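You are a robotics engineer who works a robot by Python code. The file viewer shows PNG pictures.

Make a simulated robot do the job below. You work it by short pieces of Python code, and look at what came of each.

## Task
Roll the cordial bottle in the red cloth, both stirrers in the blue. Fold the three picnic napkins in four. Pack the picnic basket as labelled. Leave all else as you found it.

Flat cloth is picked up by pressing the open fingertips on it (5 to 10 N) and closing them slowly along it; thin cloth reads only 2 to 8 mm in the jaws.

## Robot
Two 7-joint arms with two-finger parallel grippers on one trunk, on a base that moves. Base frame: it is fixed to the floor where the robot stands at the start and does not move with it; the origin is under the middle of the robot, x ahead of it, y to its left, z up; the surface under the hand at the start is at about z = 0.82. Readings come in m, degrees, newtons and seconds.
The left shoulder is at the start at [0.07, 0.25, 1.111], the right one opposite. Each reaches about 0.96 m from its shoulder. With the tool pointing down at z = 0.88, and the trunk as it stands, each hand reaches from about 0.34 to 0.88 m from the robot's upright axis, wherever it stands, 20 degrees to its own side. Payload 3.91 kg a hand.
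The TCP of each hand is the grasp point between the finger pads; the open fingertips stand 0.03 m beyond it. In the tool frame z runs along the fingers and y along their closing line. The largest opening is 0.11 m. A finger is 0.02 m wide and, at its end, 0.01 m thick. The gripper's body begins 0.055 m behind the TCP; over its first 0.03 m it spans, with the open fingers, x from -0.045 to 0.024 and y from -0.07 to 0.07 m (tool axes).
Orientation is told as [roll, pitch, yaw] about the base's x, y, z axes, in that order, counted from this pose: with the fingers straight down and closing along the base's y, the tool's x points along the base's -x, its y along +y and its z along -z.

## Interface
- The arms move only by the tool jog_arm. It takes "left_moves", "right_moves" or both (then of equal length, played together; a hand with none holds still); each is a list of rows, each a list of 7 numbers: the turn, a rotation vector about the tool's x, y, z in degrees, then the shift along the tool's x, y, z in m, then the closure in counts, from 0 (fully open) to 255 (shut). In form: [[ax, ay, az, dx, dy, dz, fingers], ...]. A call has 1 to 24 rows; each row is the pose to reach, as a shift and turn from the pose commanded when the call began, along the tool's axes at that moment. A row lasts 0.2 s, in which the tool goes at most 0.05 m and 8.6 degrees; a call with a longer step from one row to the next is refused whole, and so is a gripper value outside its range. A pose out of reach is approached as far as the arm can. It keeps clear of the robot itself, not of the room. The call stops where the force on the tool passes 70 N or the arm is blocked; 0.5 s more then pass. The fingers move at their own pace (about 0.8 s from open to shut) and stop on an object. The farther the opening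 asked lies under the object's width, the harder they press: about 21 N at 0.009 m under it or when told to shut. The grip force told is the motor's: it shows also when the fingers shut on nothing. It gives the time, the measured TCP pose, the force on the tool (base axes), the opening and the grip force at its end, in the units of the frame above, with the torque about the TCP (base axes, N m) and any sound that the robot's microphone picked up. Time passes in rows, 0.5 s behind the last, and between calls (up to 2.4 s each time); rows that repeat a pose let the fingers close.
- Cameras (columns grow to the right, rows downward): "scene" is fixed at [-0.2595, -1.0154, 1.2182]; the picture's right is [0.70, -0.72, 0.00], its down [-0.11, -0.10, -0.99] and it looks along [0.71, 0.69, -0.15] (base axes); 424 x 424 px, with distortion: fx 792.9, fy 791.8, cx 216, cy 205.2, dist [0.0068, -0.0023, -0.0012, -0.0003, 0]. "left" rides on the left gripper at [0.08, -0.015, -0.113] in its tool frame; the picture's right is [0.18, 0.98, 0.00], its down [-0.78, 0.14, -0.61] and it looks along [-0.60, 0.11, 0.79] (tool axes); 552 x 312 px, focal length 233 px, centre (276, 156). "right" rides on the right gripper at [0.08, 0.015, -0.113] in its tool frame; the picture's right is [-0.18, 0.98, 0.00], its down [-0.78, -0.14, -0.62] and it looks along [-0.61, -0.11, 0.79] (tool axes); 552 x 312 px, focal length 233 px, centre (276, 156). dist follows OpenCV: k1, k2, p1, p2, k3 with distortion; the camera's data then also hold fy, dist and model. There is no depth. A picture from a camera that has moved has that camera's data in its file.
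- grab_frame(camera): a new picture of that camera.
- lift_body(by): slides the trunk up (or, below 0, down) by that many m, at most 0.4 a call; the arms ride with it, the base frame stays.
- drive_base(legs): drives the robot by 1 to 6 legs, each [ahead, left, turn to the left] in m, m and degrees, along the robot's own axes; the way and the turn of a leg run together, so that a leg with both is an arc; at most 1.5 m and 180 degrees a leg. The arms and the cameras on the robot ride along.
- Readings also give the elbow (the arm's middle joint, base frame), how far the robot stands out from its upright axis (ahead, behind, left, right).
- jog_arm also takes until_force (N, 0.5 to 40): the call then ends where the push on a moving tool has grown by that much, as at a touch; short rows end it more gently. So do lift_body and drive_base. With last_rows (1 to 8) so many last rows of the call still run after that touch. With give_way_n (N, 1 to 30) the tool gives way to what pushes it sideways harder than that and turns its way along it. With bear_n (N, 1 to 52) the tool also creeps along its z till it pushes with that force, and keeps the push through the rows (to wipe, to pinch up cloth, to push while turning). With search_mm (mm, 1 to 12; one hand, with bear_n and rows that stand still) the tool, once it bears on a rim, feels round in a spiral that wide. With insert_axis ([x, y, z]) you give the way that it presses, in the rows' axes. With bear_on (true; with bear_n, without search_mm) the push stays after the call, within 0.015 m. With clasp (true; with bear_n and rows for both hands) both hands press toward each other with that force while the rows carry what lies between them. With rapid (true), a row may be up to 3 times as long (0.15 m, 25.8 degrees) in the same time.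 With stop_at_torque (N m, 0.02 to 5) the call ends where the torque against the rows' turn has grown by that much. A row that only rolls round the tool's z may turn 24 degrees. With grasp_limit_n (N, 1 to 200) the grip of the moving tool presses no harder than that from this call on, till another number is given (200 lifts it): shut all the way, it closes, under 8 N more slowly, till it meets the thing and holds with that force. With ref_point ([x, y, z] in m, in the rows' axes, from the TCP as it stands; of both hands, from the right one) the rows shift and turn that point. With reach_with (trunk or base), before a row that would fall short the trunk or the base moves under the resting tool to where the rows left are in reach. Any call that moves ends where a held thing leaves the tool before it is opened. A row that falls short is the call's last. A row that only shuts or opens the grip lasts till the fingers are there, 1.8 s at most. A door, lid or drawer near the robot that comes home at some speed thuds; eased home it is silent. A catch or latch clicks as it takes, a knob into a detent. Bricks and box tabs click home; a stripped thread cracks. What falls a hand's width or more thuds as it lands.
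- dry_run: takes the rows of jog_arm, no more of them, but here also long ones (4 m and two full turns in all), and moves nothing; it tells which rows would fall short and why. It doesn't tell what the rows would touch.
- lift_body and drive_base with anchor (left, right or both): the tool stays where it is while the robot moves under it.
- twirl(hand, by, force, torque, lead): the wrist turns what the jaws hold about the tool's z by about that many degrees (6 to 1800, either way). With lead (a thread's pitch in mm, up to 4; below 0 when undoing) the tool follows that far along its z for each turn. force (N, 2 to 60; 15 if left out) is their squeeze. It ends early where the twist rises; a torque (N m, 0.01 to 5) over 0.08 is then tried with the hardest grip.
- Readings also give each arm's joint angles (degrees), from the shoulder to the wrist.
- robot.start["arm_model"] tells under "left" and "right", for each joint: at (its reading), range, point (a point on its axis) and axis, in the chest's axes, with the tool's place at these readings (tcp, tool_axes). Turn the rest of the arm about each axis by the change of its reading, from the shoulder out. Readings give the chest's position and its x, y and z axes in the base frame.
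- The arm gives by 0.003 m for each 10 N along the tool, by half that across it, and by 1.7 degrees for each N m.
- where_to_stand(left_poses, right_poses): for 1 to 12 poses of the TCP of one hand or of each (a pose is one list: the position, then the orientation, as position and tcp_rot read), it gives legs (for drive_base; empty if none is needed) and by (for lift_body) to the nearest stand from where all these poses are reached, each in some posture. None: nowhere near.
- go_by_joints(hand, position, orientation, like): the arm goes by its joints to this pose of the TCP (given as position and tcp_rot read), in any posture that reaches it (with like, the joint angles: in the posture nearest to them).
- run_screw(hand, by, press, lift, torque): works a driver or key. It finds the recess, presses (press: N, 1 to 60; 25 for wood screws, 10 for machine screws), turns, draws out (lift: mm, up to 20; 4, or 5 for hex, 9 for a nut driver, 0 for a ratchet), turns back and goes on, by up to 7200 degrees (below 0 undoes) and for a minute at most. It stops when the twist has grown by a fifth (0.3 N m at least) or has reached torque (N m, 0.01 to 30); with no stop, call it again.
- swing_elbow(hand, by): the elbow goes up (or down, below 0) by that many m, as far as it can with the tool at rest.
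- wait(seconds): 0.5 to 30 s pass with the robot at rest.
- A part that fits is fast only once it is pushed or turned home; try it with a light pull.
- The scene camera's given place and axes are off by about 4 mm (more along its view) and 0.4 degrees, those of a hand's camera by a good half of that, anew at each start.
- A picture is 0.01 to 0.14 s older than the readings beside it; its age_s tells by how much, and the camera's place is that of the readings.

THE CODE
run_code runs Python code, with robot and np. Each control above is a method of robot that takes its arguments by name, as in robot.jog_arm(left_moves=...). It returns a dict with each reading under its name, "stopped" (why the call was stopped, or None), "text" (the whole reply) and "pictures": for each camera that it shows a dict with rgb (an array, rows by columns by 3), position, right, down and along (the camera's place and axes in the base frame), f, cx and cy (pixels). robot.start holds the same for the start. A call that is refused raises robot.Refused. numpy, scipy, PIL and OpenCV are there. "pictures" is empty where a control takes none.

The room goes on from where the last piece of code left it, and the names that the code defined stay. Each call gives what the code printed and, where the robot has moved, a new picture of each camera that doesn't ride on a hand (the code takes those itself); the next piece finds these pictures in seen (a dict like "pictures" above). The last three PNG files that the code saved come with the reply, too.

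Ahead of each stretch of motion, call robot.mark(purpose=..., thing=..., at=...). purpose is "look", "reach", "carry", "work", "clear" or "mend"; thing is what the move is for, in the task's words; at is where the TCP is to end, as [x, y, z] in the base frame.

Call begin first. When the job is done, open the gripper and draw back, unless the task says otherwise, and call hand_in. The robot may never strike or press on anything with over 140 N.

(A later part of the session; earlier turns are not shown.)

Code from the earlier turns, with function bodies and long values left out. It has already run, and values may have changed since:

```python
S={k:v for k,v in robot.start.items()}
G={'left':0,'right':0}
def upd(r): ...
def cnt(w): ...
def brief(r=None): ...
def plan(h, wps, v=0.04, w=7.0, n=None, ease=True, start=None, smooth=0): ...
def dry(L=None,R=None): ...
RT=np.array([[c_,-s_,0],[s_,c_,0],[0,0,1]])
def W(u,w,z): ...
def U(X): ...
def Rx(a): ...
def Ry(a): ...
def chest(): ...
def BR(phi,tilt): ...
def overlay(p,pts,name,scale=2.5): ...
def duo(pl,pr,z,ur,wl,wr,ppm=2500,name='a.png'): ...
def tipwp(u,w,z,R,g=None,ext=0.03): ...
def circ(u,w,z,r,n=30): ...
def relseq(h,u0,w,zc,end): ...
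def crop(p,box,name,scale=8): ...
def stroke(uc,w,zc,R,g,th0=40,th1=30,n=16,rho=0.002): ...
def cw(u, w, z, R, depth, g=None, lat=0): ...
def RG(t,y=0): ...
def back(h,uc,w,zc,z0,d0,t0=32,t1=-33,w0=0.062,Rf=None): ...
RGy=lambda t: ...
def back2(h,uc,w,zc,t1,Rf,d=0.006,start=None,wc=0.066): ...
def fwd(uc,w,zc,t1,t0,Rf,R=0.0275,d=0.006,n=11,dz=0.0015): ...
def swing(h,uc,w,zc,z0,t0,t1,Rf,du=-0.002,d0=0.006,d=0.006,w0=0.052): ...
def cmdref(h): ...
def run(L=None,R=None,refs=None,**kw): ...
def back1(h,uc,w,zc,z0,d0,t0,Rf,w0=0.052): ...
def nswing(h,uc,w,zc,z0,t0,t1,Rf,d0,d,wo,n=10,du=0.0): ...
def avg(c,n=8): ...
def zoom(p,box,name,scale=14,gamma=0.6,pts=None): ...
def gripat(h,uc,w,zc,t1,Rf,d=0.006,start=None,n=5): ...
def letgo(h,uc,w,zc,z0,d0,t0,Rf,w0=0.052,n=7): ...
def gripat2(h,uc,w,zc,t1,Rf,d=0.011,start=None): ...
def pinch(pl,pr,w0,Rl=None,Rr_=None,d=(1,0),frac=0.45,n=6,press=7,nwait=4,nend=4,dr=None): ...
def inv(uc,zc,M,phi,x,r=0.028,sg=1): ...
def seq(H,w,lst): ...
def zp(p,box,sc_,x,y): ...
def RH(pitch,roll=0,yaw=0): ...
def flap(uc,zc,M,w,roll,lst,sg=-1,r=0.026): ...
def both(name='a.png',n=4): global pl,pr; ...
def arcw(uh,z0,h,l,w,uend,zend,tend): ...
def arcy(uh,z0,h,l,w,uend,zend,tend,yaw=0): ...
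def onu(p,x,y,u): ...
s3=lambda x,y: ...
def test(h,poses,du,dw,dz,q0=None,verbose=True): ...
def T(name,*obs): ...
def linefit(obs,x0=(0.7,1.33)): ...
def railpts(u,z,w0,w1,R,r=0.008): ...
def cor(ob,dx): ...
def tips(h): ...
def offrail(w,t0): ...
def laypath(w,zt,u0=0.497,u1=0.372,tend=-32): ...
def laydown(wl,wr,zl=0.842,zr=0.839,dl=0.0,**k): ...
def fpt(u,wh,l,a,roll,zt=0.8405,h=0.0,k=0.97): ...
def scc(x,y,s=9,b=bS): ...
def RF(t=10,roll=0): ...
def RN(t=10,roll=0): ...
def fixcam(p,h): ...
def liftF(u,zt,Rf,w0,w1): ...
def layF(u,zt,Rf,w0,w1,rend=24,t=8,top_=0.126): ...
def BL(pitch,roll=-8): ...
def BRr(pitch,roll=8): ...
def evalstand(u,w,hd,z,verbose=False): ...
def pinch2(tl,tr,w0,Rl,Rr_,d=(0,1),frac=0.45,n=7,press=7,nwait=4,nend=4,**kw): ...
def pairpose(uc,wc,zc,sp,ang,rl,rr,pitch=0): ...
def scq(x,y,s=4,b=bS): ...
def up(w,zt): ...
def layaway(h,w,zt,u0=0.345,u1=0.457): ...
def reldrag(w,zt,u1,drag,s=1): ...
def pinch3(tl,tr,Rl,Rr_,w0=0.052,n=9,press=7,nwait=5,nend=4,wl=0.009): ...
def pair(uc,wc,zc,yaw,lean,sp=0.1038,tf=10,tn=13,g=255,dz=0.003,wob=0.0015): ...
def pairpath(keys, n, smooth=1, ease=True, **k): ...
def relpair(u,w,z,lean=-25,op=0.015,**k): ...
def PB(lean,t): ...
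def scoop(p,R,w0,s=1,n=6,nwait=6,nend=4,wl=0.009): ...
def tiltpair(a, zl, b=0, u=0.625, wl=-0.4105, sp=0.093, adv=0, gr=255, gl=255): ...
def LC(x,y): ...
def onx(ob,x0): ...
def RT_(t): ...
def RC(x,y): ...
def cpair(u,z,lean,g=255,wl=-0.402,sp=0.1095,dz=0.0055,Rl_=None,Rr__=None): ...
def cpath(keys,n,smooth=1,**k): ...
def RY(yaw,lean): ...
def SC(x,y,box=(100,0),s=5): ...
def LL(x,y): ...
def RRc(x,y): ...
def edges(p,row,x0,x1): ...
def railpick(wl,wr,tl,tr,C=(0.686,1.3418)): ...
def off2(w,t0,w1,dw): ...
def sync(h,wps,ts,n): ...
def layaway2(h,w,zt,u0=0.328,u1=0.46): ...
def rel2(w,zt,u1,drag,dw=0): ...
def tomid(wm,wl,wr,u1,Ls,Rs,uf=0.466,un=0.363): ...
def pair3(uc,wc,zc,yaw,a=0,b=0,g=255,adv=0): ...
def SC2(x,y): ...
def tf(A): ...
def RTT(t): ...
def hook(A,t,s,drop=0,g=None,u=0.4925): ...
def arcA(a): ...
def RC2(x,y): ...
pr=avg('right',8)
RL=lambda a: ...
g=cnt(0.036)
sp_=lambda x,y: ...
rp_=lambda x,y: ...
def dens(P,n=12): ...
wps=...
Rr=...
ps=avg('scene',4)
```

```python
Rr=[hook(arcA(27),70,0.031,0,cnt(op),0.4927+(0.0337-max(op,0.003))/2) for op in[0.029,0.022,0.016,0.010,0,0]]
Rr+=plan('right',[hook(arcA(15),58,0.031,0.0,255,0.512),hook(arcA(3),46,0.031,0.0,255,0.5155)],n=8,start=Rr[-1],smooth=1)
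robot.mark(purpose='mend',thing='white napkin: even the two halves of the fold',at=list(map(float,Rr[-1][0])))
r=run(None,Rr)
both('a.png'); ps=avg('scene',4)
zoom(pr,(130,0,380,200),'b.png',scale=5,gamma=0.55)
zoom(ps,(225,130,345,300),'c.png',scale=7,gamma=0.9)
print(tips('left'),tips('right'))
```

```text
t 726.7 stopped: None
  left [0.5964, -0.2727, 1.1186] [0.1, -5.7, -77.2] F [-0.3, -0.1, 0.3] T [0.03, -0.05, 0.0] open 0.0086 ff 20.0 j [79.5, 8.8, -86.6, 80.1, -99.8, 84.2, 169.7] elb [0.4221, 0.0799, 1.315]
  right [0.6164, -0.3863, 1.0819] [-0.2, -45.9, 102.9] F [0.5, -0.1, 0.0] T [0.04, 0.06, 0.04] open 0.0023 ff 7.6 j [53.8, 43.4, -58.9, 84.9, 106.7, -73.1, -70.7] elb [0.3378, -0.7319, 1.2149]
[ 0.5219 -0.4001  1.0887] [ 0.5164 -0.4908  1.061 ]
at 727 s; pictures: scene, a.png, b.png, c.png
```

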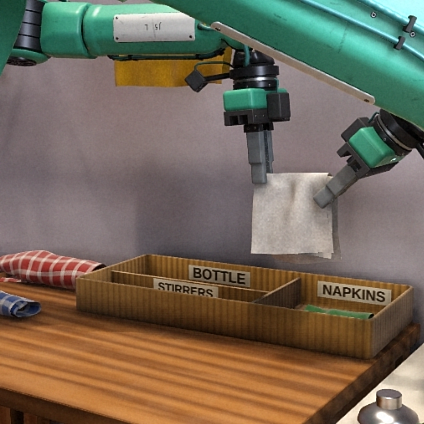

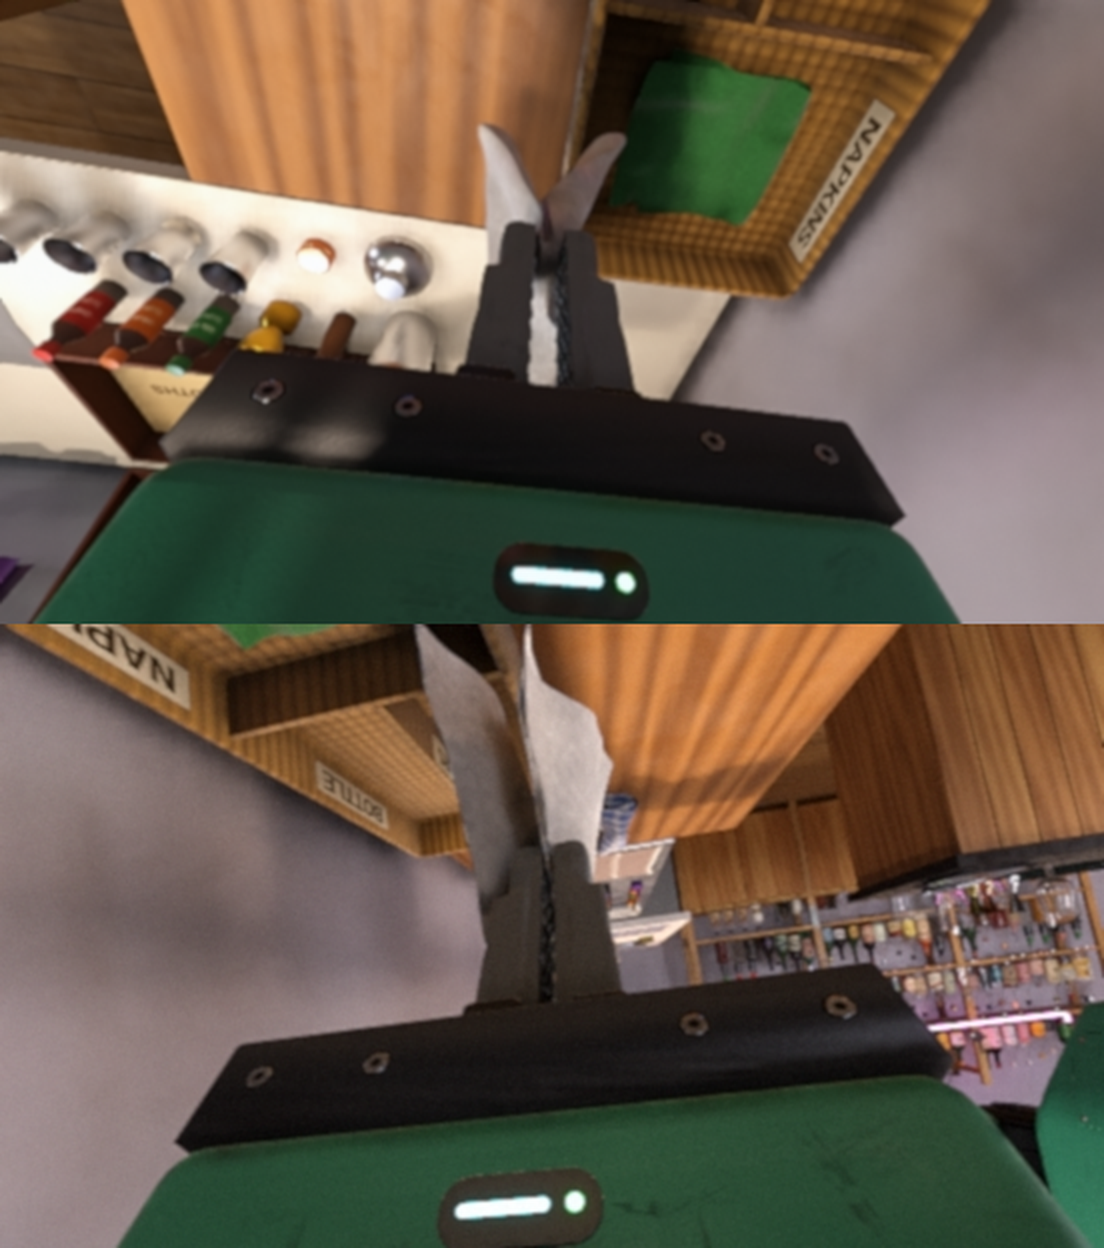

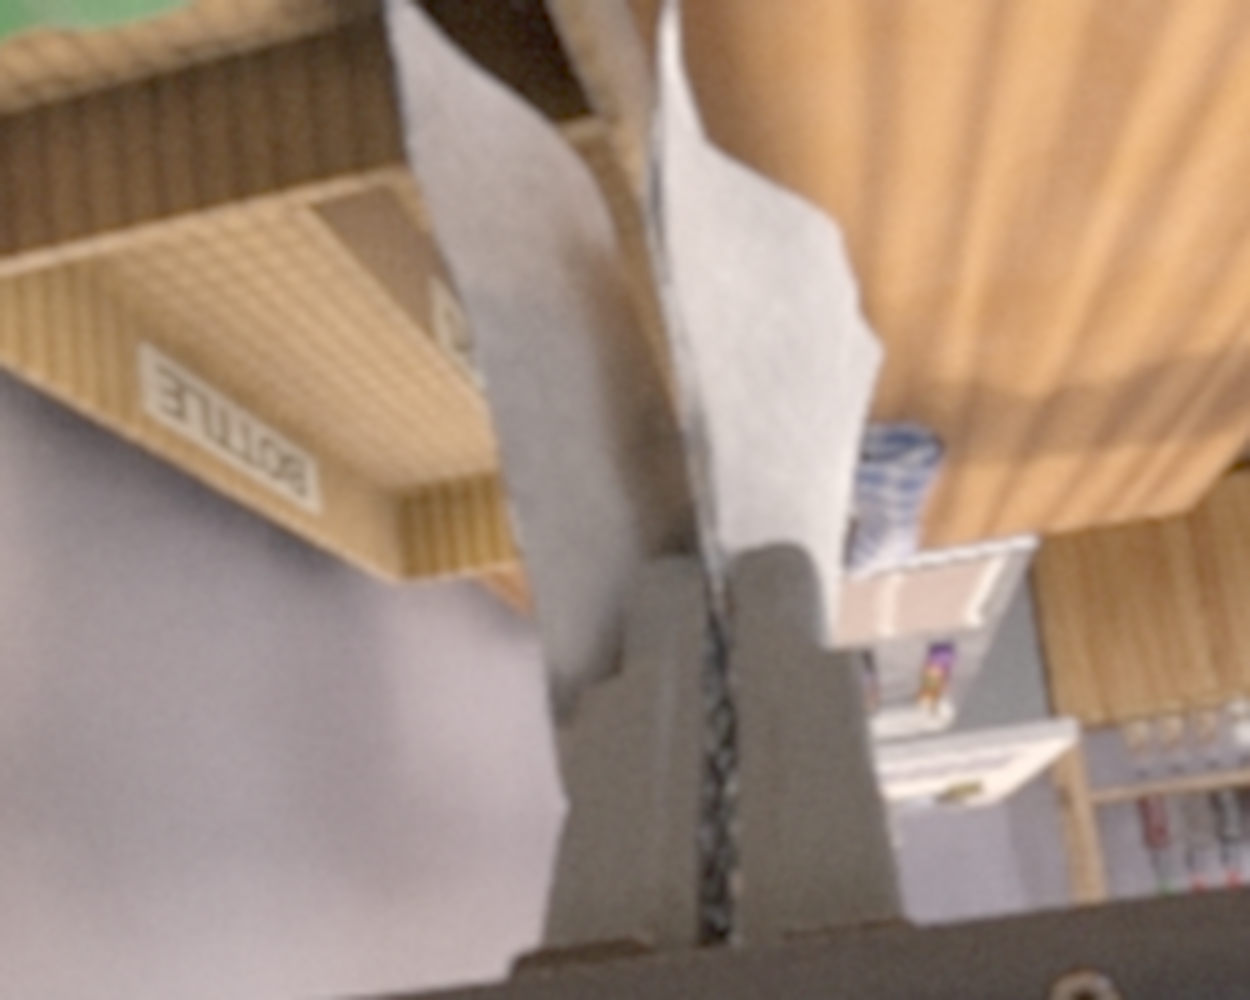

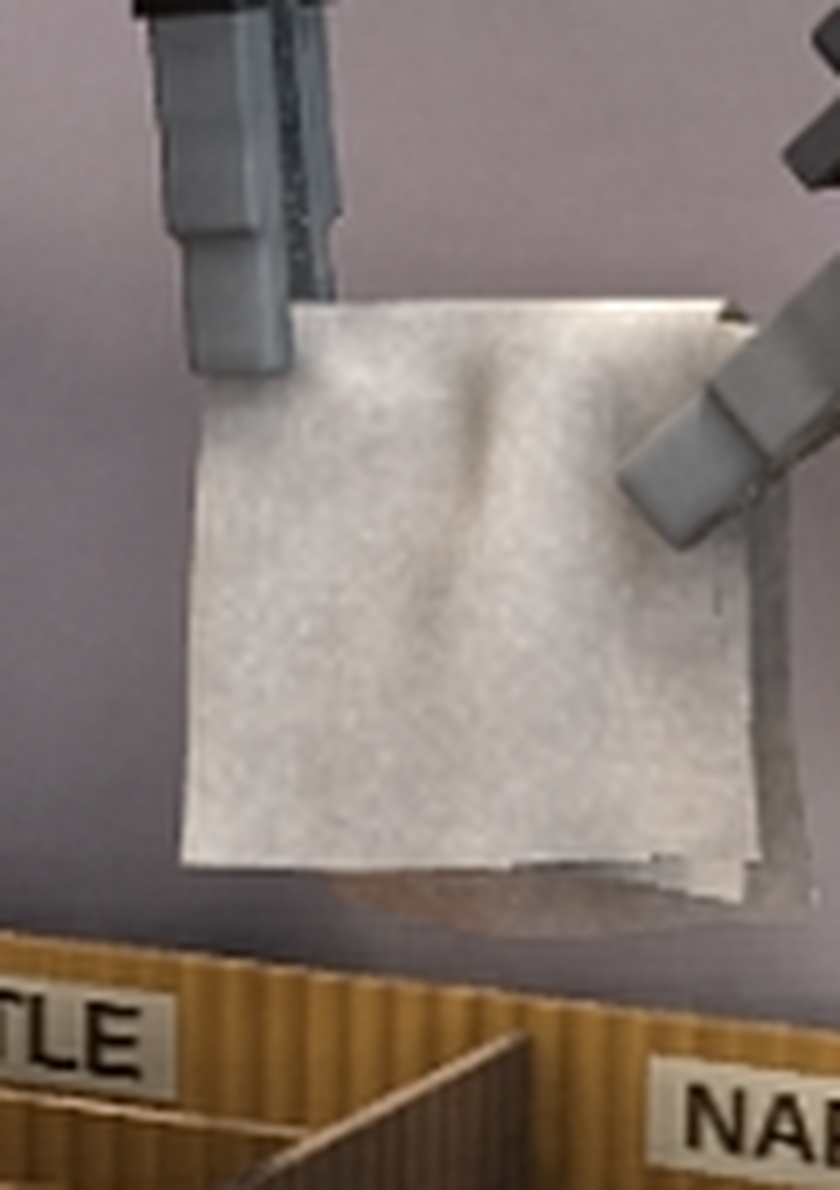

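```python
def wpair(ur,zr,tilt,lean,ex=0.0,wr=-0.483,gl=255,gr=255):
    # right tips at (ur,wr,zr); left rides rigidly, ex = extra forward/down fall of the left end
    Q=RT@Ry(lean)@RT.T; d=Rx(tilt-46)@np.array([0.0055,0.0902,0.0277])
    a=np.radians(ex); d=d+np.array([0.028*np.sin(a),0,-0.028*(1-np.cos(a))])
    return tipwp(ur+d[0],wr+d[1],zr+d[2],Q@RL(-20+0.5*(46-tilt)),gl),tipwp(ur,wr,zr,Q@RTT(tilt),gr)
def kpath(fn,keys,n,seg,smooth=1):
    K=np.array(keys,float); ts=np.r_[0,np.cumsum(seg(np.diff(K,axis=0)))]
    wt=np.ones(n); wt[0]=0.55;wt[-1]=0.3;wt[-2]=0.7; s=np.cumsum(wt)/wt.sum()*ts[-1]
    X=np.array([[np.interp(t,ts,K[:,j]) for j in range(K.shape[1])] for t in s])
    for _ in range(smooth):
        Y=np.vstack([K[0],X]); X[:-1]=0.25*Y[:-2]+0.5*Y[1:-1]+0.25*Y[2:]
    P=[fn(*x) for x in X]; return [p[0] for p in P],[p[1] for p in P]
l_,r_=wpair(0.487,1.052,43,0)
Ll=plan('left',[l_],n=5); Rr=plan('right',[r_],n=5)
d=dry(Ll,Rr)
print(U(l_[0]+0.03*l_[1][:,2]))
```

```text
every row is in reach
[ 0.4925 -0.3915  1.0749]
at 727 s; pictures: scene
```

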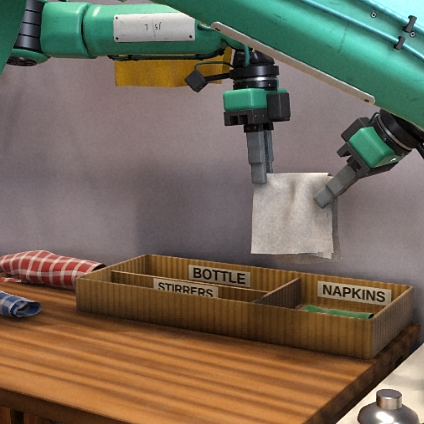

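```python
print(tips('left'),tips('right'),G,S.get('clock'))
assert abs(tips('right')[0]-0.5164)<0.003 and abs(tips('right')[2]-1.061)<0.003
l_,r_=wpair(0.487,1.052,43,0)
Ll=plan('left',[l_],n=5); Rr=plan('right',[r_],n=5)
robot.mark(purpose='carry',thing='white napkin to the NAPKINS compartment',at=list(map(float,W(0.487,-0.503,0.965))))
r=run(Ll,Rr,quiet=True)
r=upd(robot.lift_body(by=-0.11)); brief(r)
both('a.png'); ps=avg('scene',4)
zoom(ps,(200,200,380,370),'c.png',scale=6,gamma=0.9)
print(tips('left'),tips('right'))
```

```text
[ 0.5219 -0.4001  1.0887] [ 0.5164 -0.4908  1.061 ] {'left': 255.0, 'right': 255.0} 726.7
t 730.3 stopped: None
  left [0.5651, -0.2705, 0.9957] [0.2, -4.9, -77.1] F [-0.5, -0.1, 0.2] T [0.02, -0.08, 0.01] open 0.0086 ff 19.4 j [73.5, 9.9, -81.3, 86.0, -106.5, 89.3, 172.9] elb [0.412, 0.0872, 1.1649]
  right [0.5859, -0.3847, 0.9645] [-0.1, -43.1, 102.9] F [0.4, -0.2, 0.0] T [0.06, 0.05, 0.04] open 0.0023 ff 7.7 j [52.6, 46.2, -60.5, 91.6, 103.8, -71.0, -66.7] elb [0.3251, -0.7482, 1.1069]
[ 0.4919 -0.3907  0.9658] [ 0.487  -0.4836  0.9426]
at 731 s; pictures: scene, a.png, c.png
```

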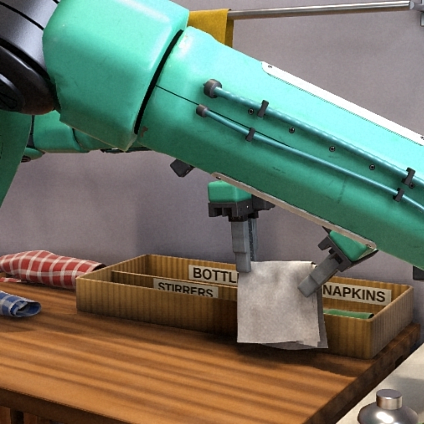

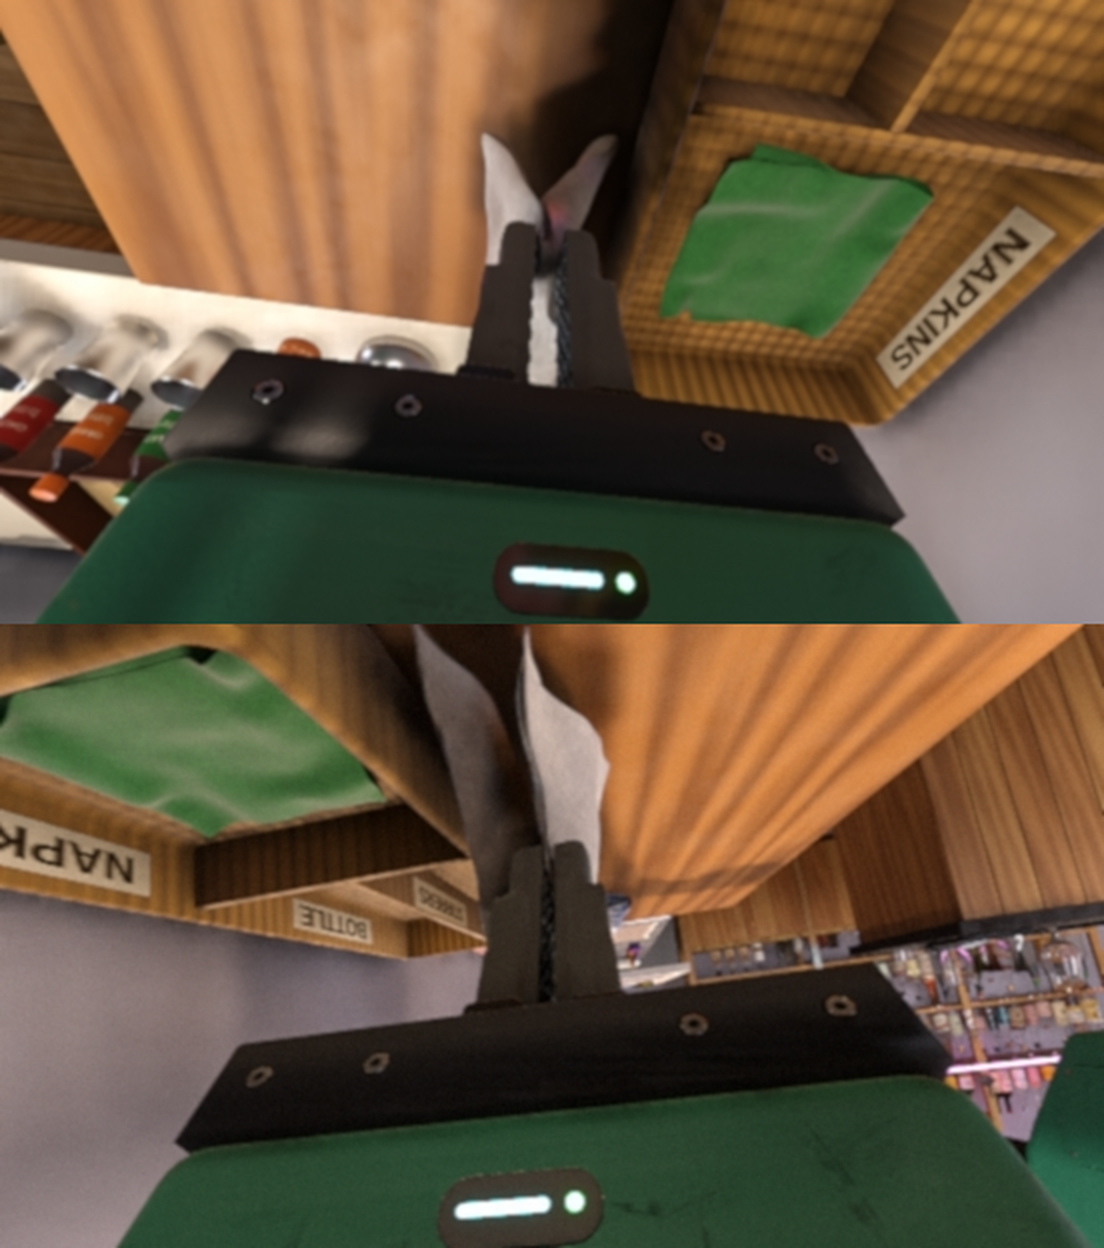

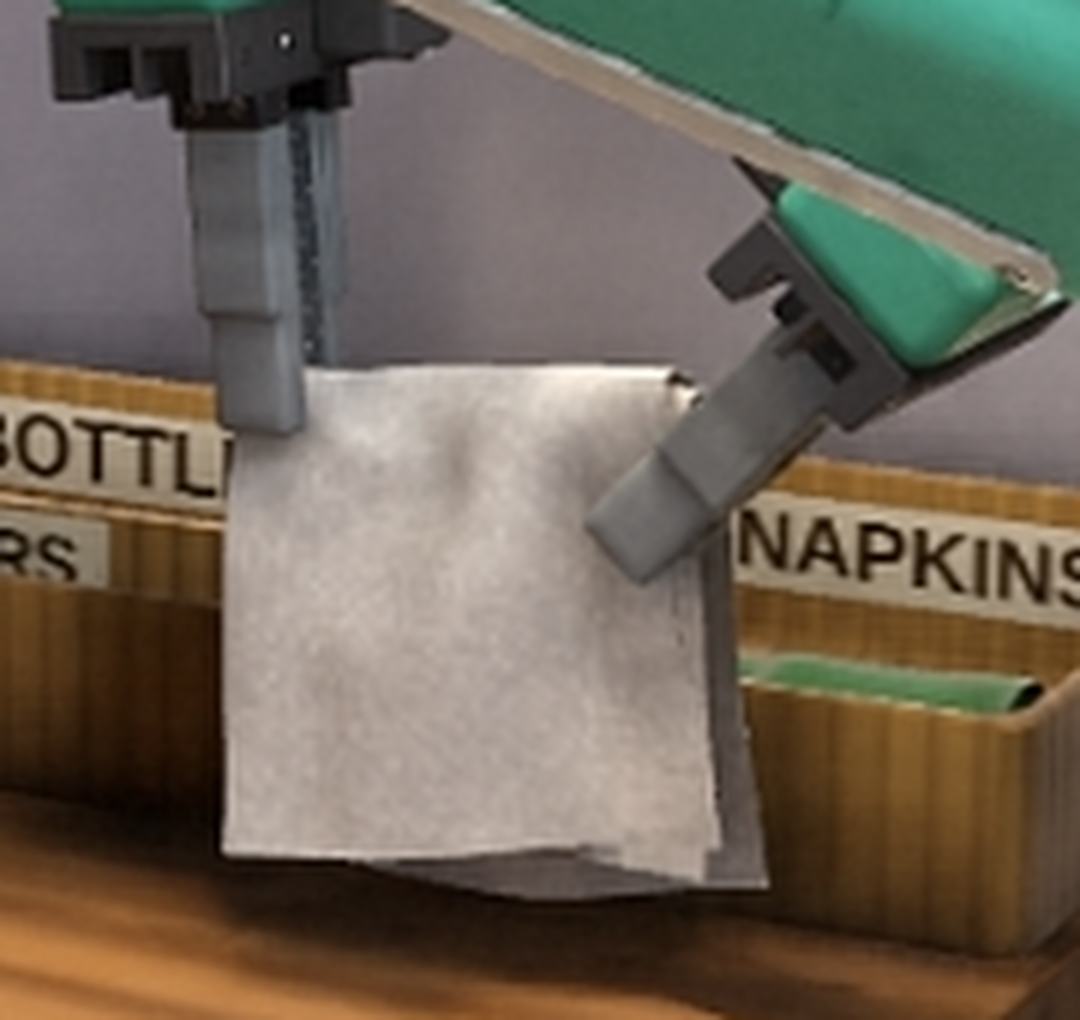

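```python
keysW=[(0.487,0.9426,43,0,0),(0.53,0.933,42,2,0),(0.58,0.925,41,3,5),(0.622,0.909,40,0,20),(0.652,0.887,40,-4,38),(0.662,0.870,40,-6,48)]
segW=lambda d: np.maximum(np.linalg.norm(d[:,:2],axis=1)/0.04,abs(d[:,3])/7)
Ll,Rr=kpath(wpair,keysW,22,segW)
d=dry(Ll,Rr)
print(U(Ll[-1][0]+0.03*Ll[-1][1][:,2]),U(Rr[-1][0]+0.03*Rr[-1][1][:,2]))
if 'every row is in reach' in d['text']:
    robot.mark(purpose='carry',thing='white napkin into the NAPKINS compartment',at=list(map(float,Rr[-1][0])))
    r=run(Ll,Rr)
    both('a.png'); ps=avg('scene',4)
    zoom(ps,(260,230,424,370),'c.png',scale=6,gamma=0.9)
    print(tips('left'),tips('right'))
```

```text
every row is in reach
[ 0.6883 -0.3904  0.8789] [ 0.662 -0.483  0.87 ]
t 736.5 stopped: None
  left [0.7535, -0.2288, 0.9079] [5.9, -3.3, -77.4] F [-0.2, 0.0, 0.6] T [0.01, -0.02, 0.0] open 0.0086 ff 20.0 j [73.6, -6.5, -83.2, 32.5, -108.5, 74.2, 138.5] elb [0.418, -0.0269, 1.165]
  right [0.7534, -0.3443, 0.8922] [-7.6, -40.0, 107.8] F [0.6, -0.2, -0.1] T [0.06, 0.09, 0.05] open 0.0023 ff 8.4 j [61.5, 20.8, -61.5, 43.6, 99.9, -73.3, -91.8] elb [0.417, -0.5891, 1.1019]
[ 0.6878 -0.3906  0.8781] [ 0.6615 -0.4821  0.8694]
at 737 s; pictures: scene, a.png, c.png
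```

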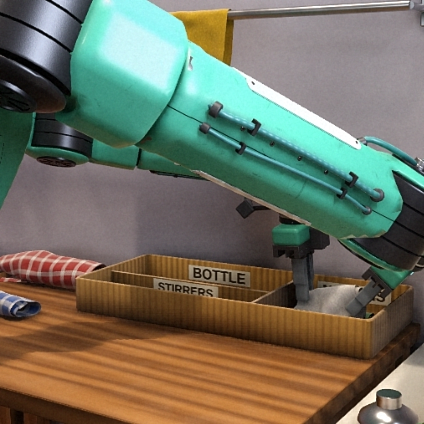

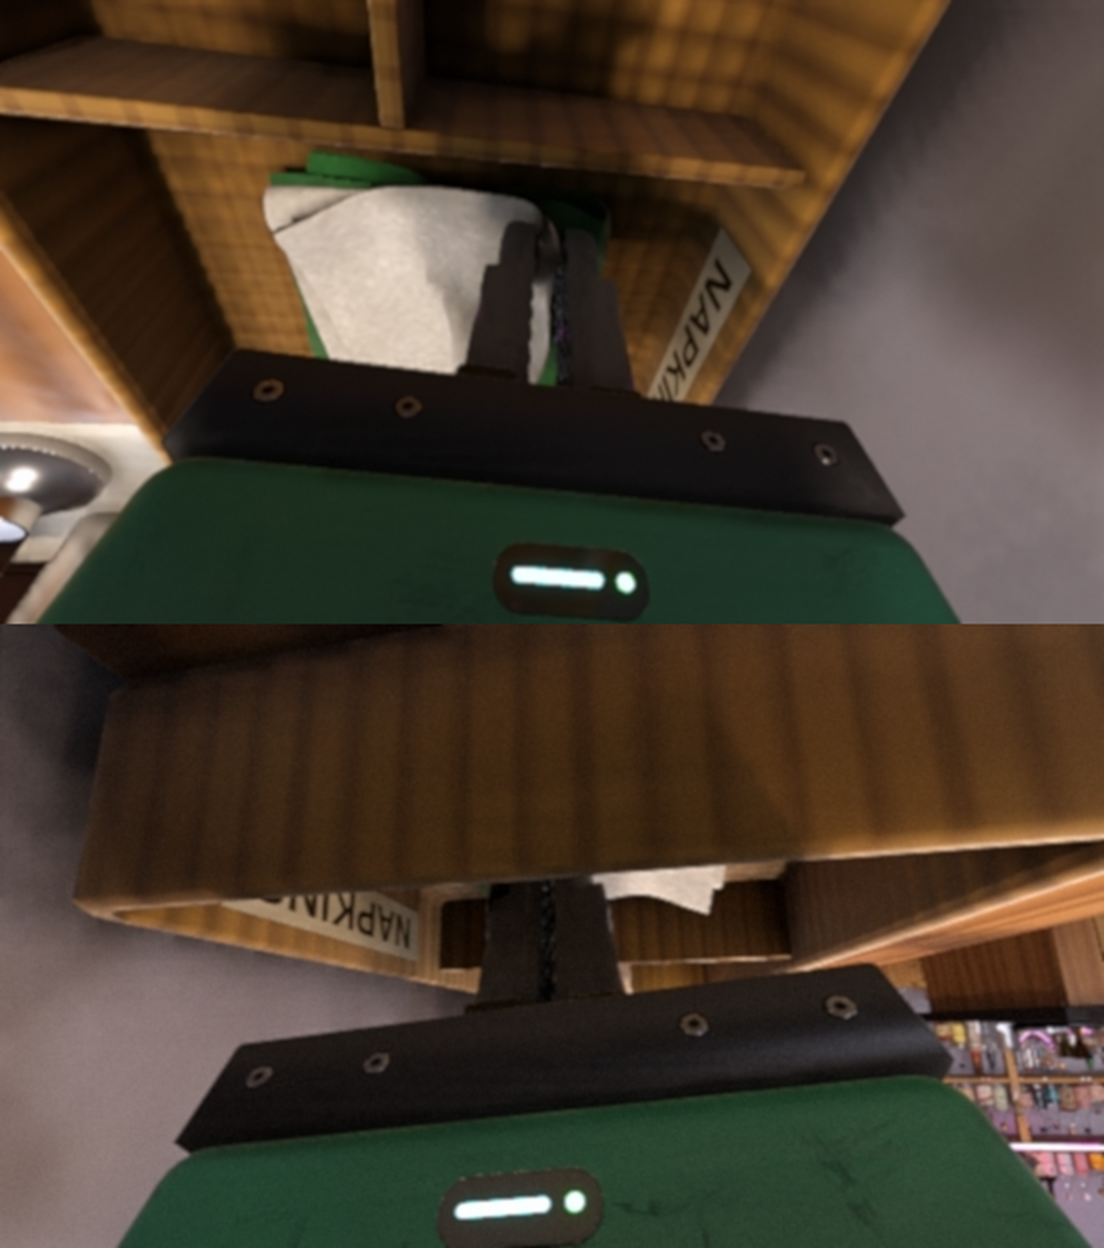

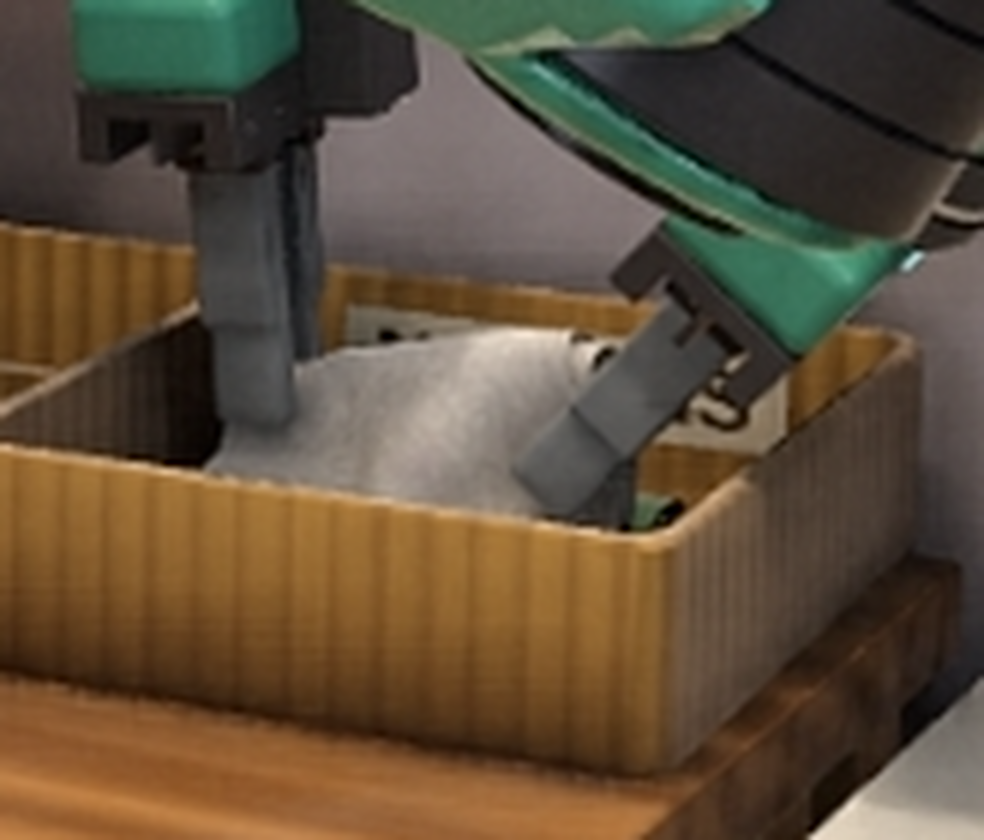

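```python
QL=lambda lean:RT@Ry(lean)@RT.T
rk=[(0.666,-0.483,0.870,40,-6,0.011),(0.671,-0.484,0.870,39,-7,0.016),(0.677,-0.488,0.870,37,-8,0.016),(0.683,-0.494,0.870,33,-9,0.016),(0.688,-0.501,0.871,29,-10,0.016),(0.692,-0.508,0.872,25,-11,0.016),(0.694,-0.514,0.874,22,-12,0.016),(0.695,-0.518,0.877,20,-12,0.016),(0.695,-0.521,0.884,19,-12,0.016),(0.694,-0.524,0.895,18,-12,0.016),(0.692,-0.527,0.91,17,-12,0.016),(0.688,-0.528,0.925,16,-12,0.016)]
Rr=[tipwp(u,w,z,QL(l)@RTT(t),cnt(o)) for u,w,z,t,l,o in rk]
Ll=plan('left',[tipwp(0.699,-0.3905,0.869,QL(-9)@RL(-16),255)],n=8)+[tipwp(0.699,-0.3905,0.869,QL(-9)@RL(-16),255)]*4
d=dry(Ll,Rr)
if 'every row is in reach' in d['text']:
    robot.mark(purpose='clear',thing='white napkin',at=list(map(float,Rr[-1][0])))
    r=run(Ll,Rr)
    both('a.png'); ps=avg('scene',4)
    zoom(ps,(260,230,424,370),'c.png',scale=6,gamma=0.9)
    print(tips('left'),tips('right'))
```

```text
every row is in reach
t 739.4 stopped: None
  left [0.7635, -0.2275, 0.899] [9.0, -2.2, -77.5] F [-0.6, -0.2, 0.6] T [0.02, -0.07, 0.01] open 0.0086 ff 19.6 j [73.3, -8.2, -84.6, 29.3, -110.3, 71.4, 138.0] elb [0.4161, -0.0391, 1.1639]
  right [0.7825, -0.3739, 0.9528] [-12.8, -16.0, 106.4] F [0.1, -0.5, -0.1] T [0.08, 0.03, 0.01] open 0.0165 ff 0.0 j [70.6, 25.6, -72.7, 56.7, 82.5, -70.5, -74.0] elb [0.4299, -0.6191, 1.1581]
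[ 0.6995 -0.3909  0.8694] [ 0.6873 -0.5283  0.9247]
at 739 s; pictures: scene, a.png, c.png
```

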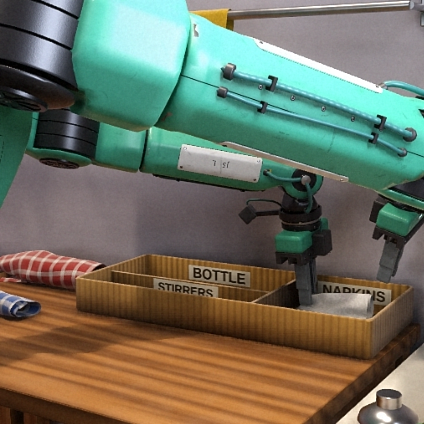

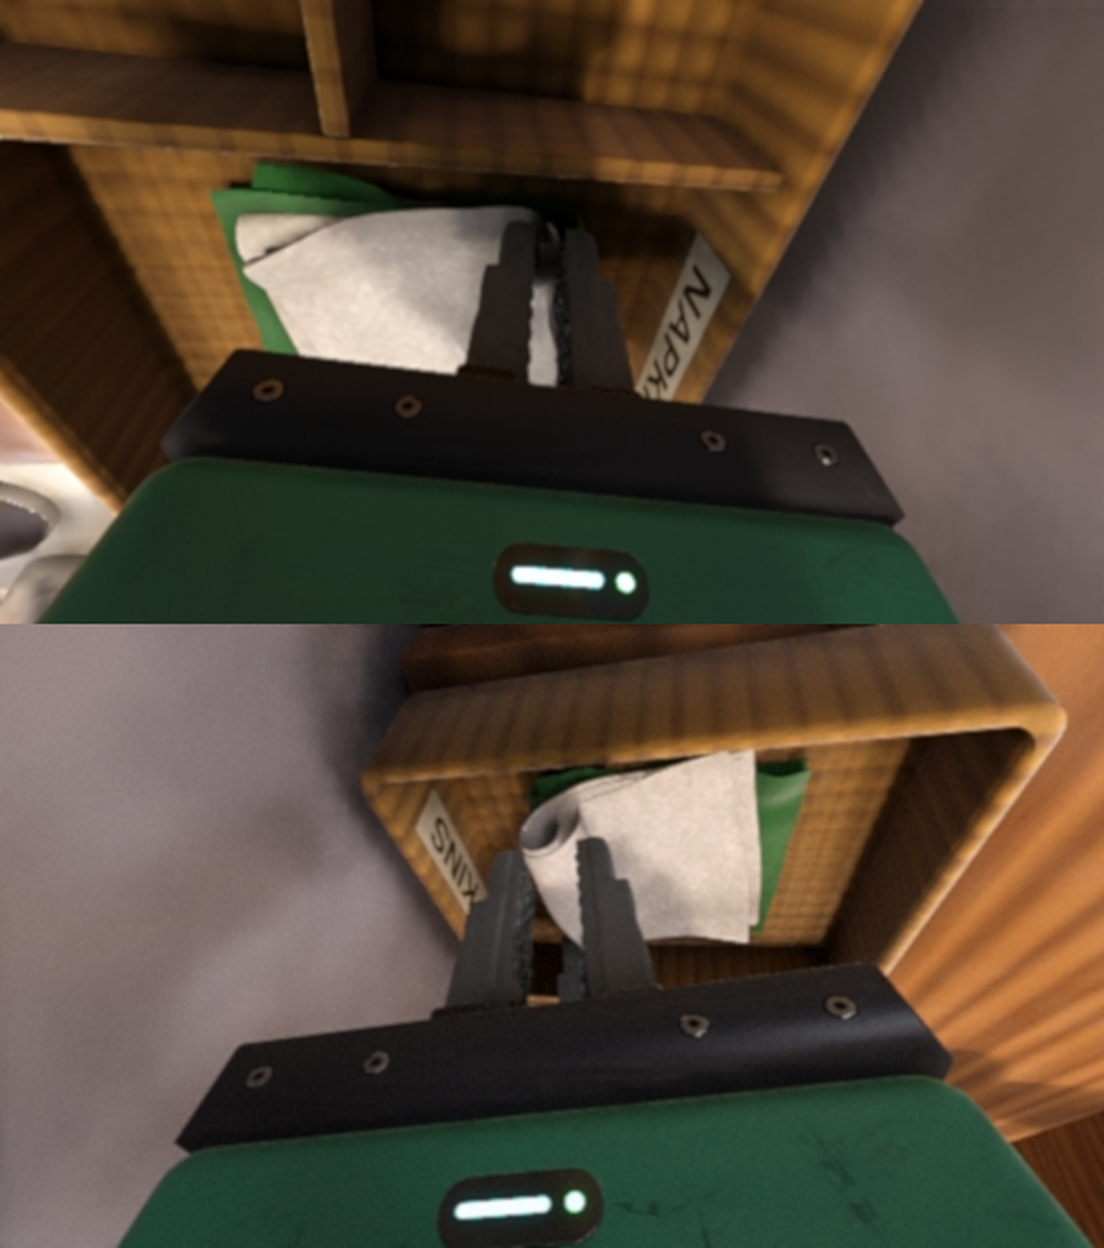

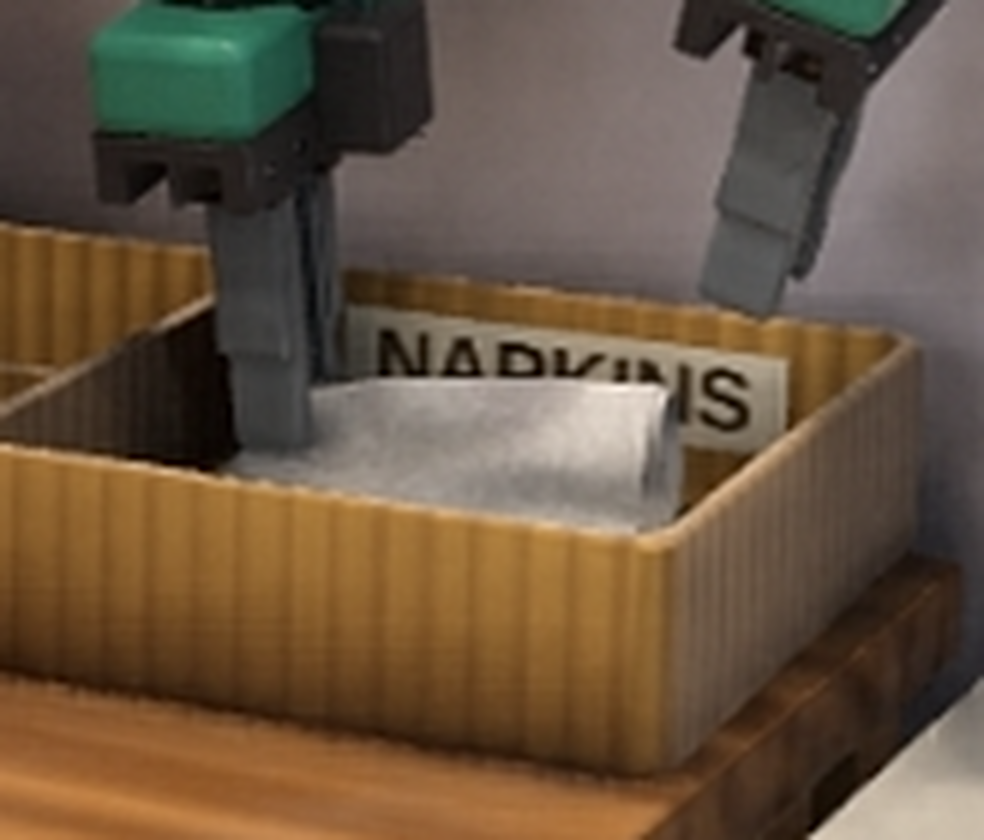

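```python
lk=[(0.701,0.869,-10,0.015),(0.704,0.868,-11,0.019),(0.710,0.867,-12.5,0.019),(0.715,0.867,-14,0.019),(0.717,0.870,-14,0.019),(0.717,0.878,-14,0.019),(0.715,0.892,-14,0.019),(0.710,0.910,-14,0.019),(0.704,0.926,-14,0.019)]
Ll=[tipwp(u,-0.391,z,QL(l)@RL(-16),cnt(o)) for u,z,l,o in lk]
d=dry(Ll,None)
if 'every row is in reach' in d['text']:
    robot.mark(purpose='clear',thing='white napkin',at=list(map(float,Ll[-1][0])))
    r=run(Ll,None)
    both('a.png'); ps=avg('scene',4)
    zoom(ps,(260,230,424,370),'c.png',scale=6,gamma=0.9)
    print(tips('left'),tips('right'))
```

```text
every row is in reach
t 742.2 stopped: None
  left [0.765, -0.2272, 0.9548] [14.5, -2.3, -77.7] F [0.2, 0.2, 0.5] T [-0.02, 0.05, -0.01] open 0.0185 ff 0.1 j [77.1, -2.3, -86.0, 43.6, -113.2, 73.4, 146.9] elb [0.425, 0.0018, 1.1872]
  right [0.7827, -0.3739, 0.9524] [-12.7, -16.1, 106.4] F [0.3, -0.4, 0.2] T [0.06, 0.07, 0.01] open 0.0165 ff 0.0 j [70.6, 25.6, -72.6, 56.6, 82.6, -70.5, -74.1] elb [0.4299, -0.6191, 1.1581]
[ 0.7038 -0.391   0.9258] [ 0.6874 -0.5283  0.9243]
at 742 s; pictures: scene, a.png, c.png
```

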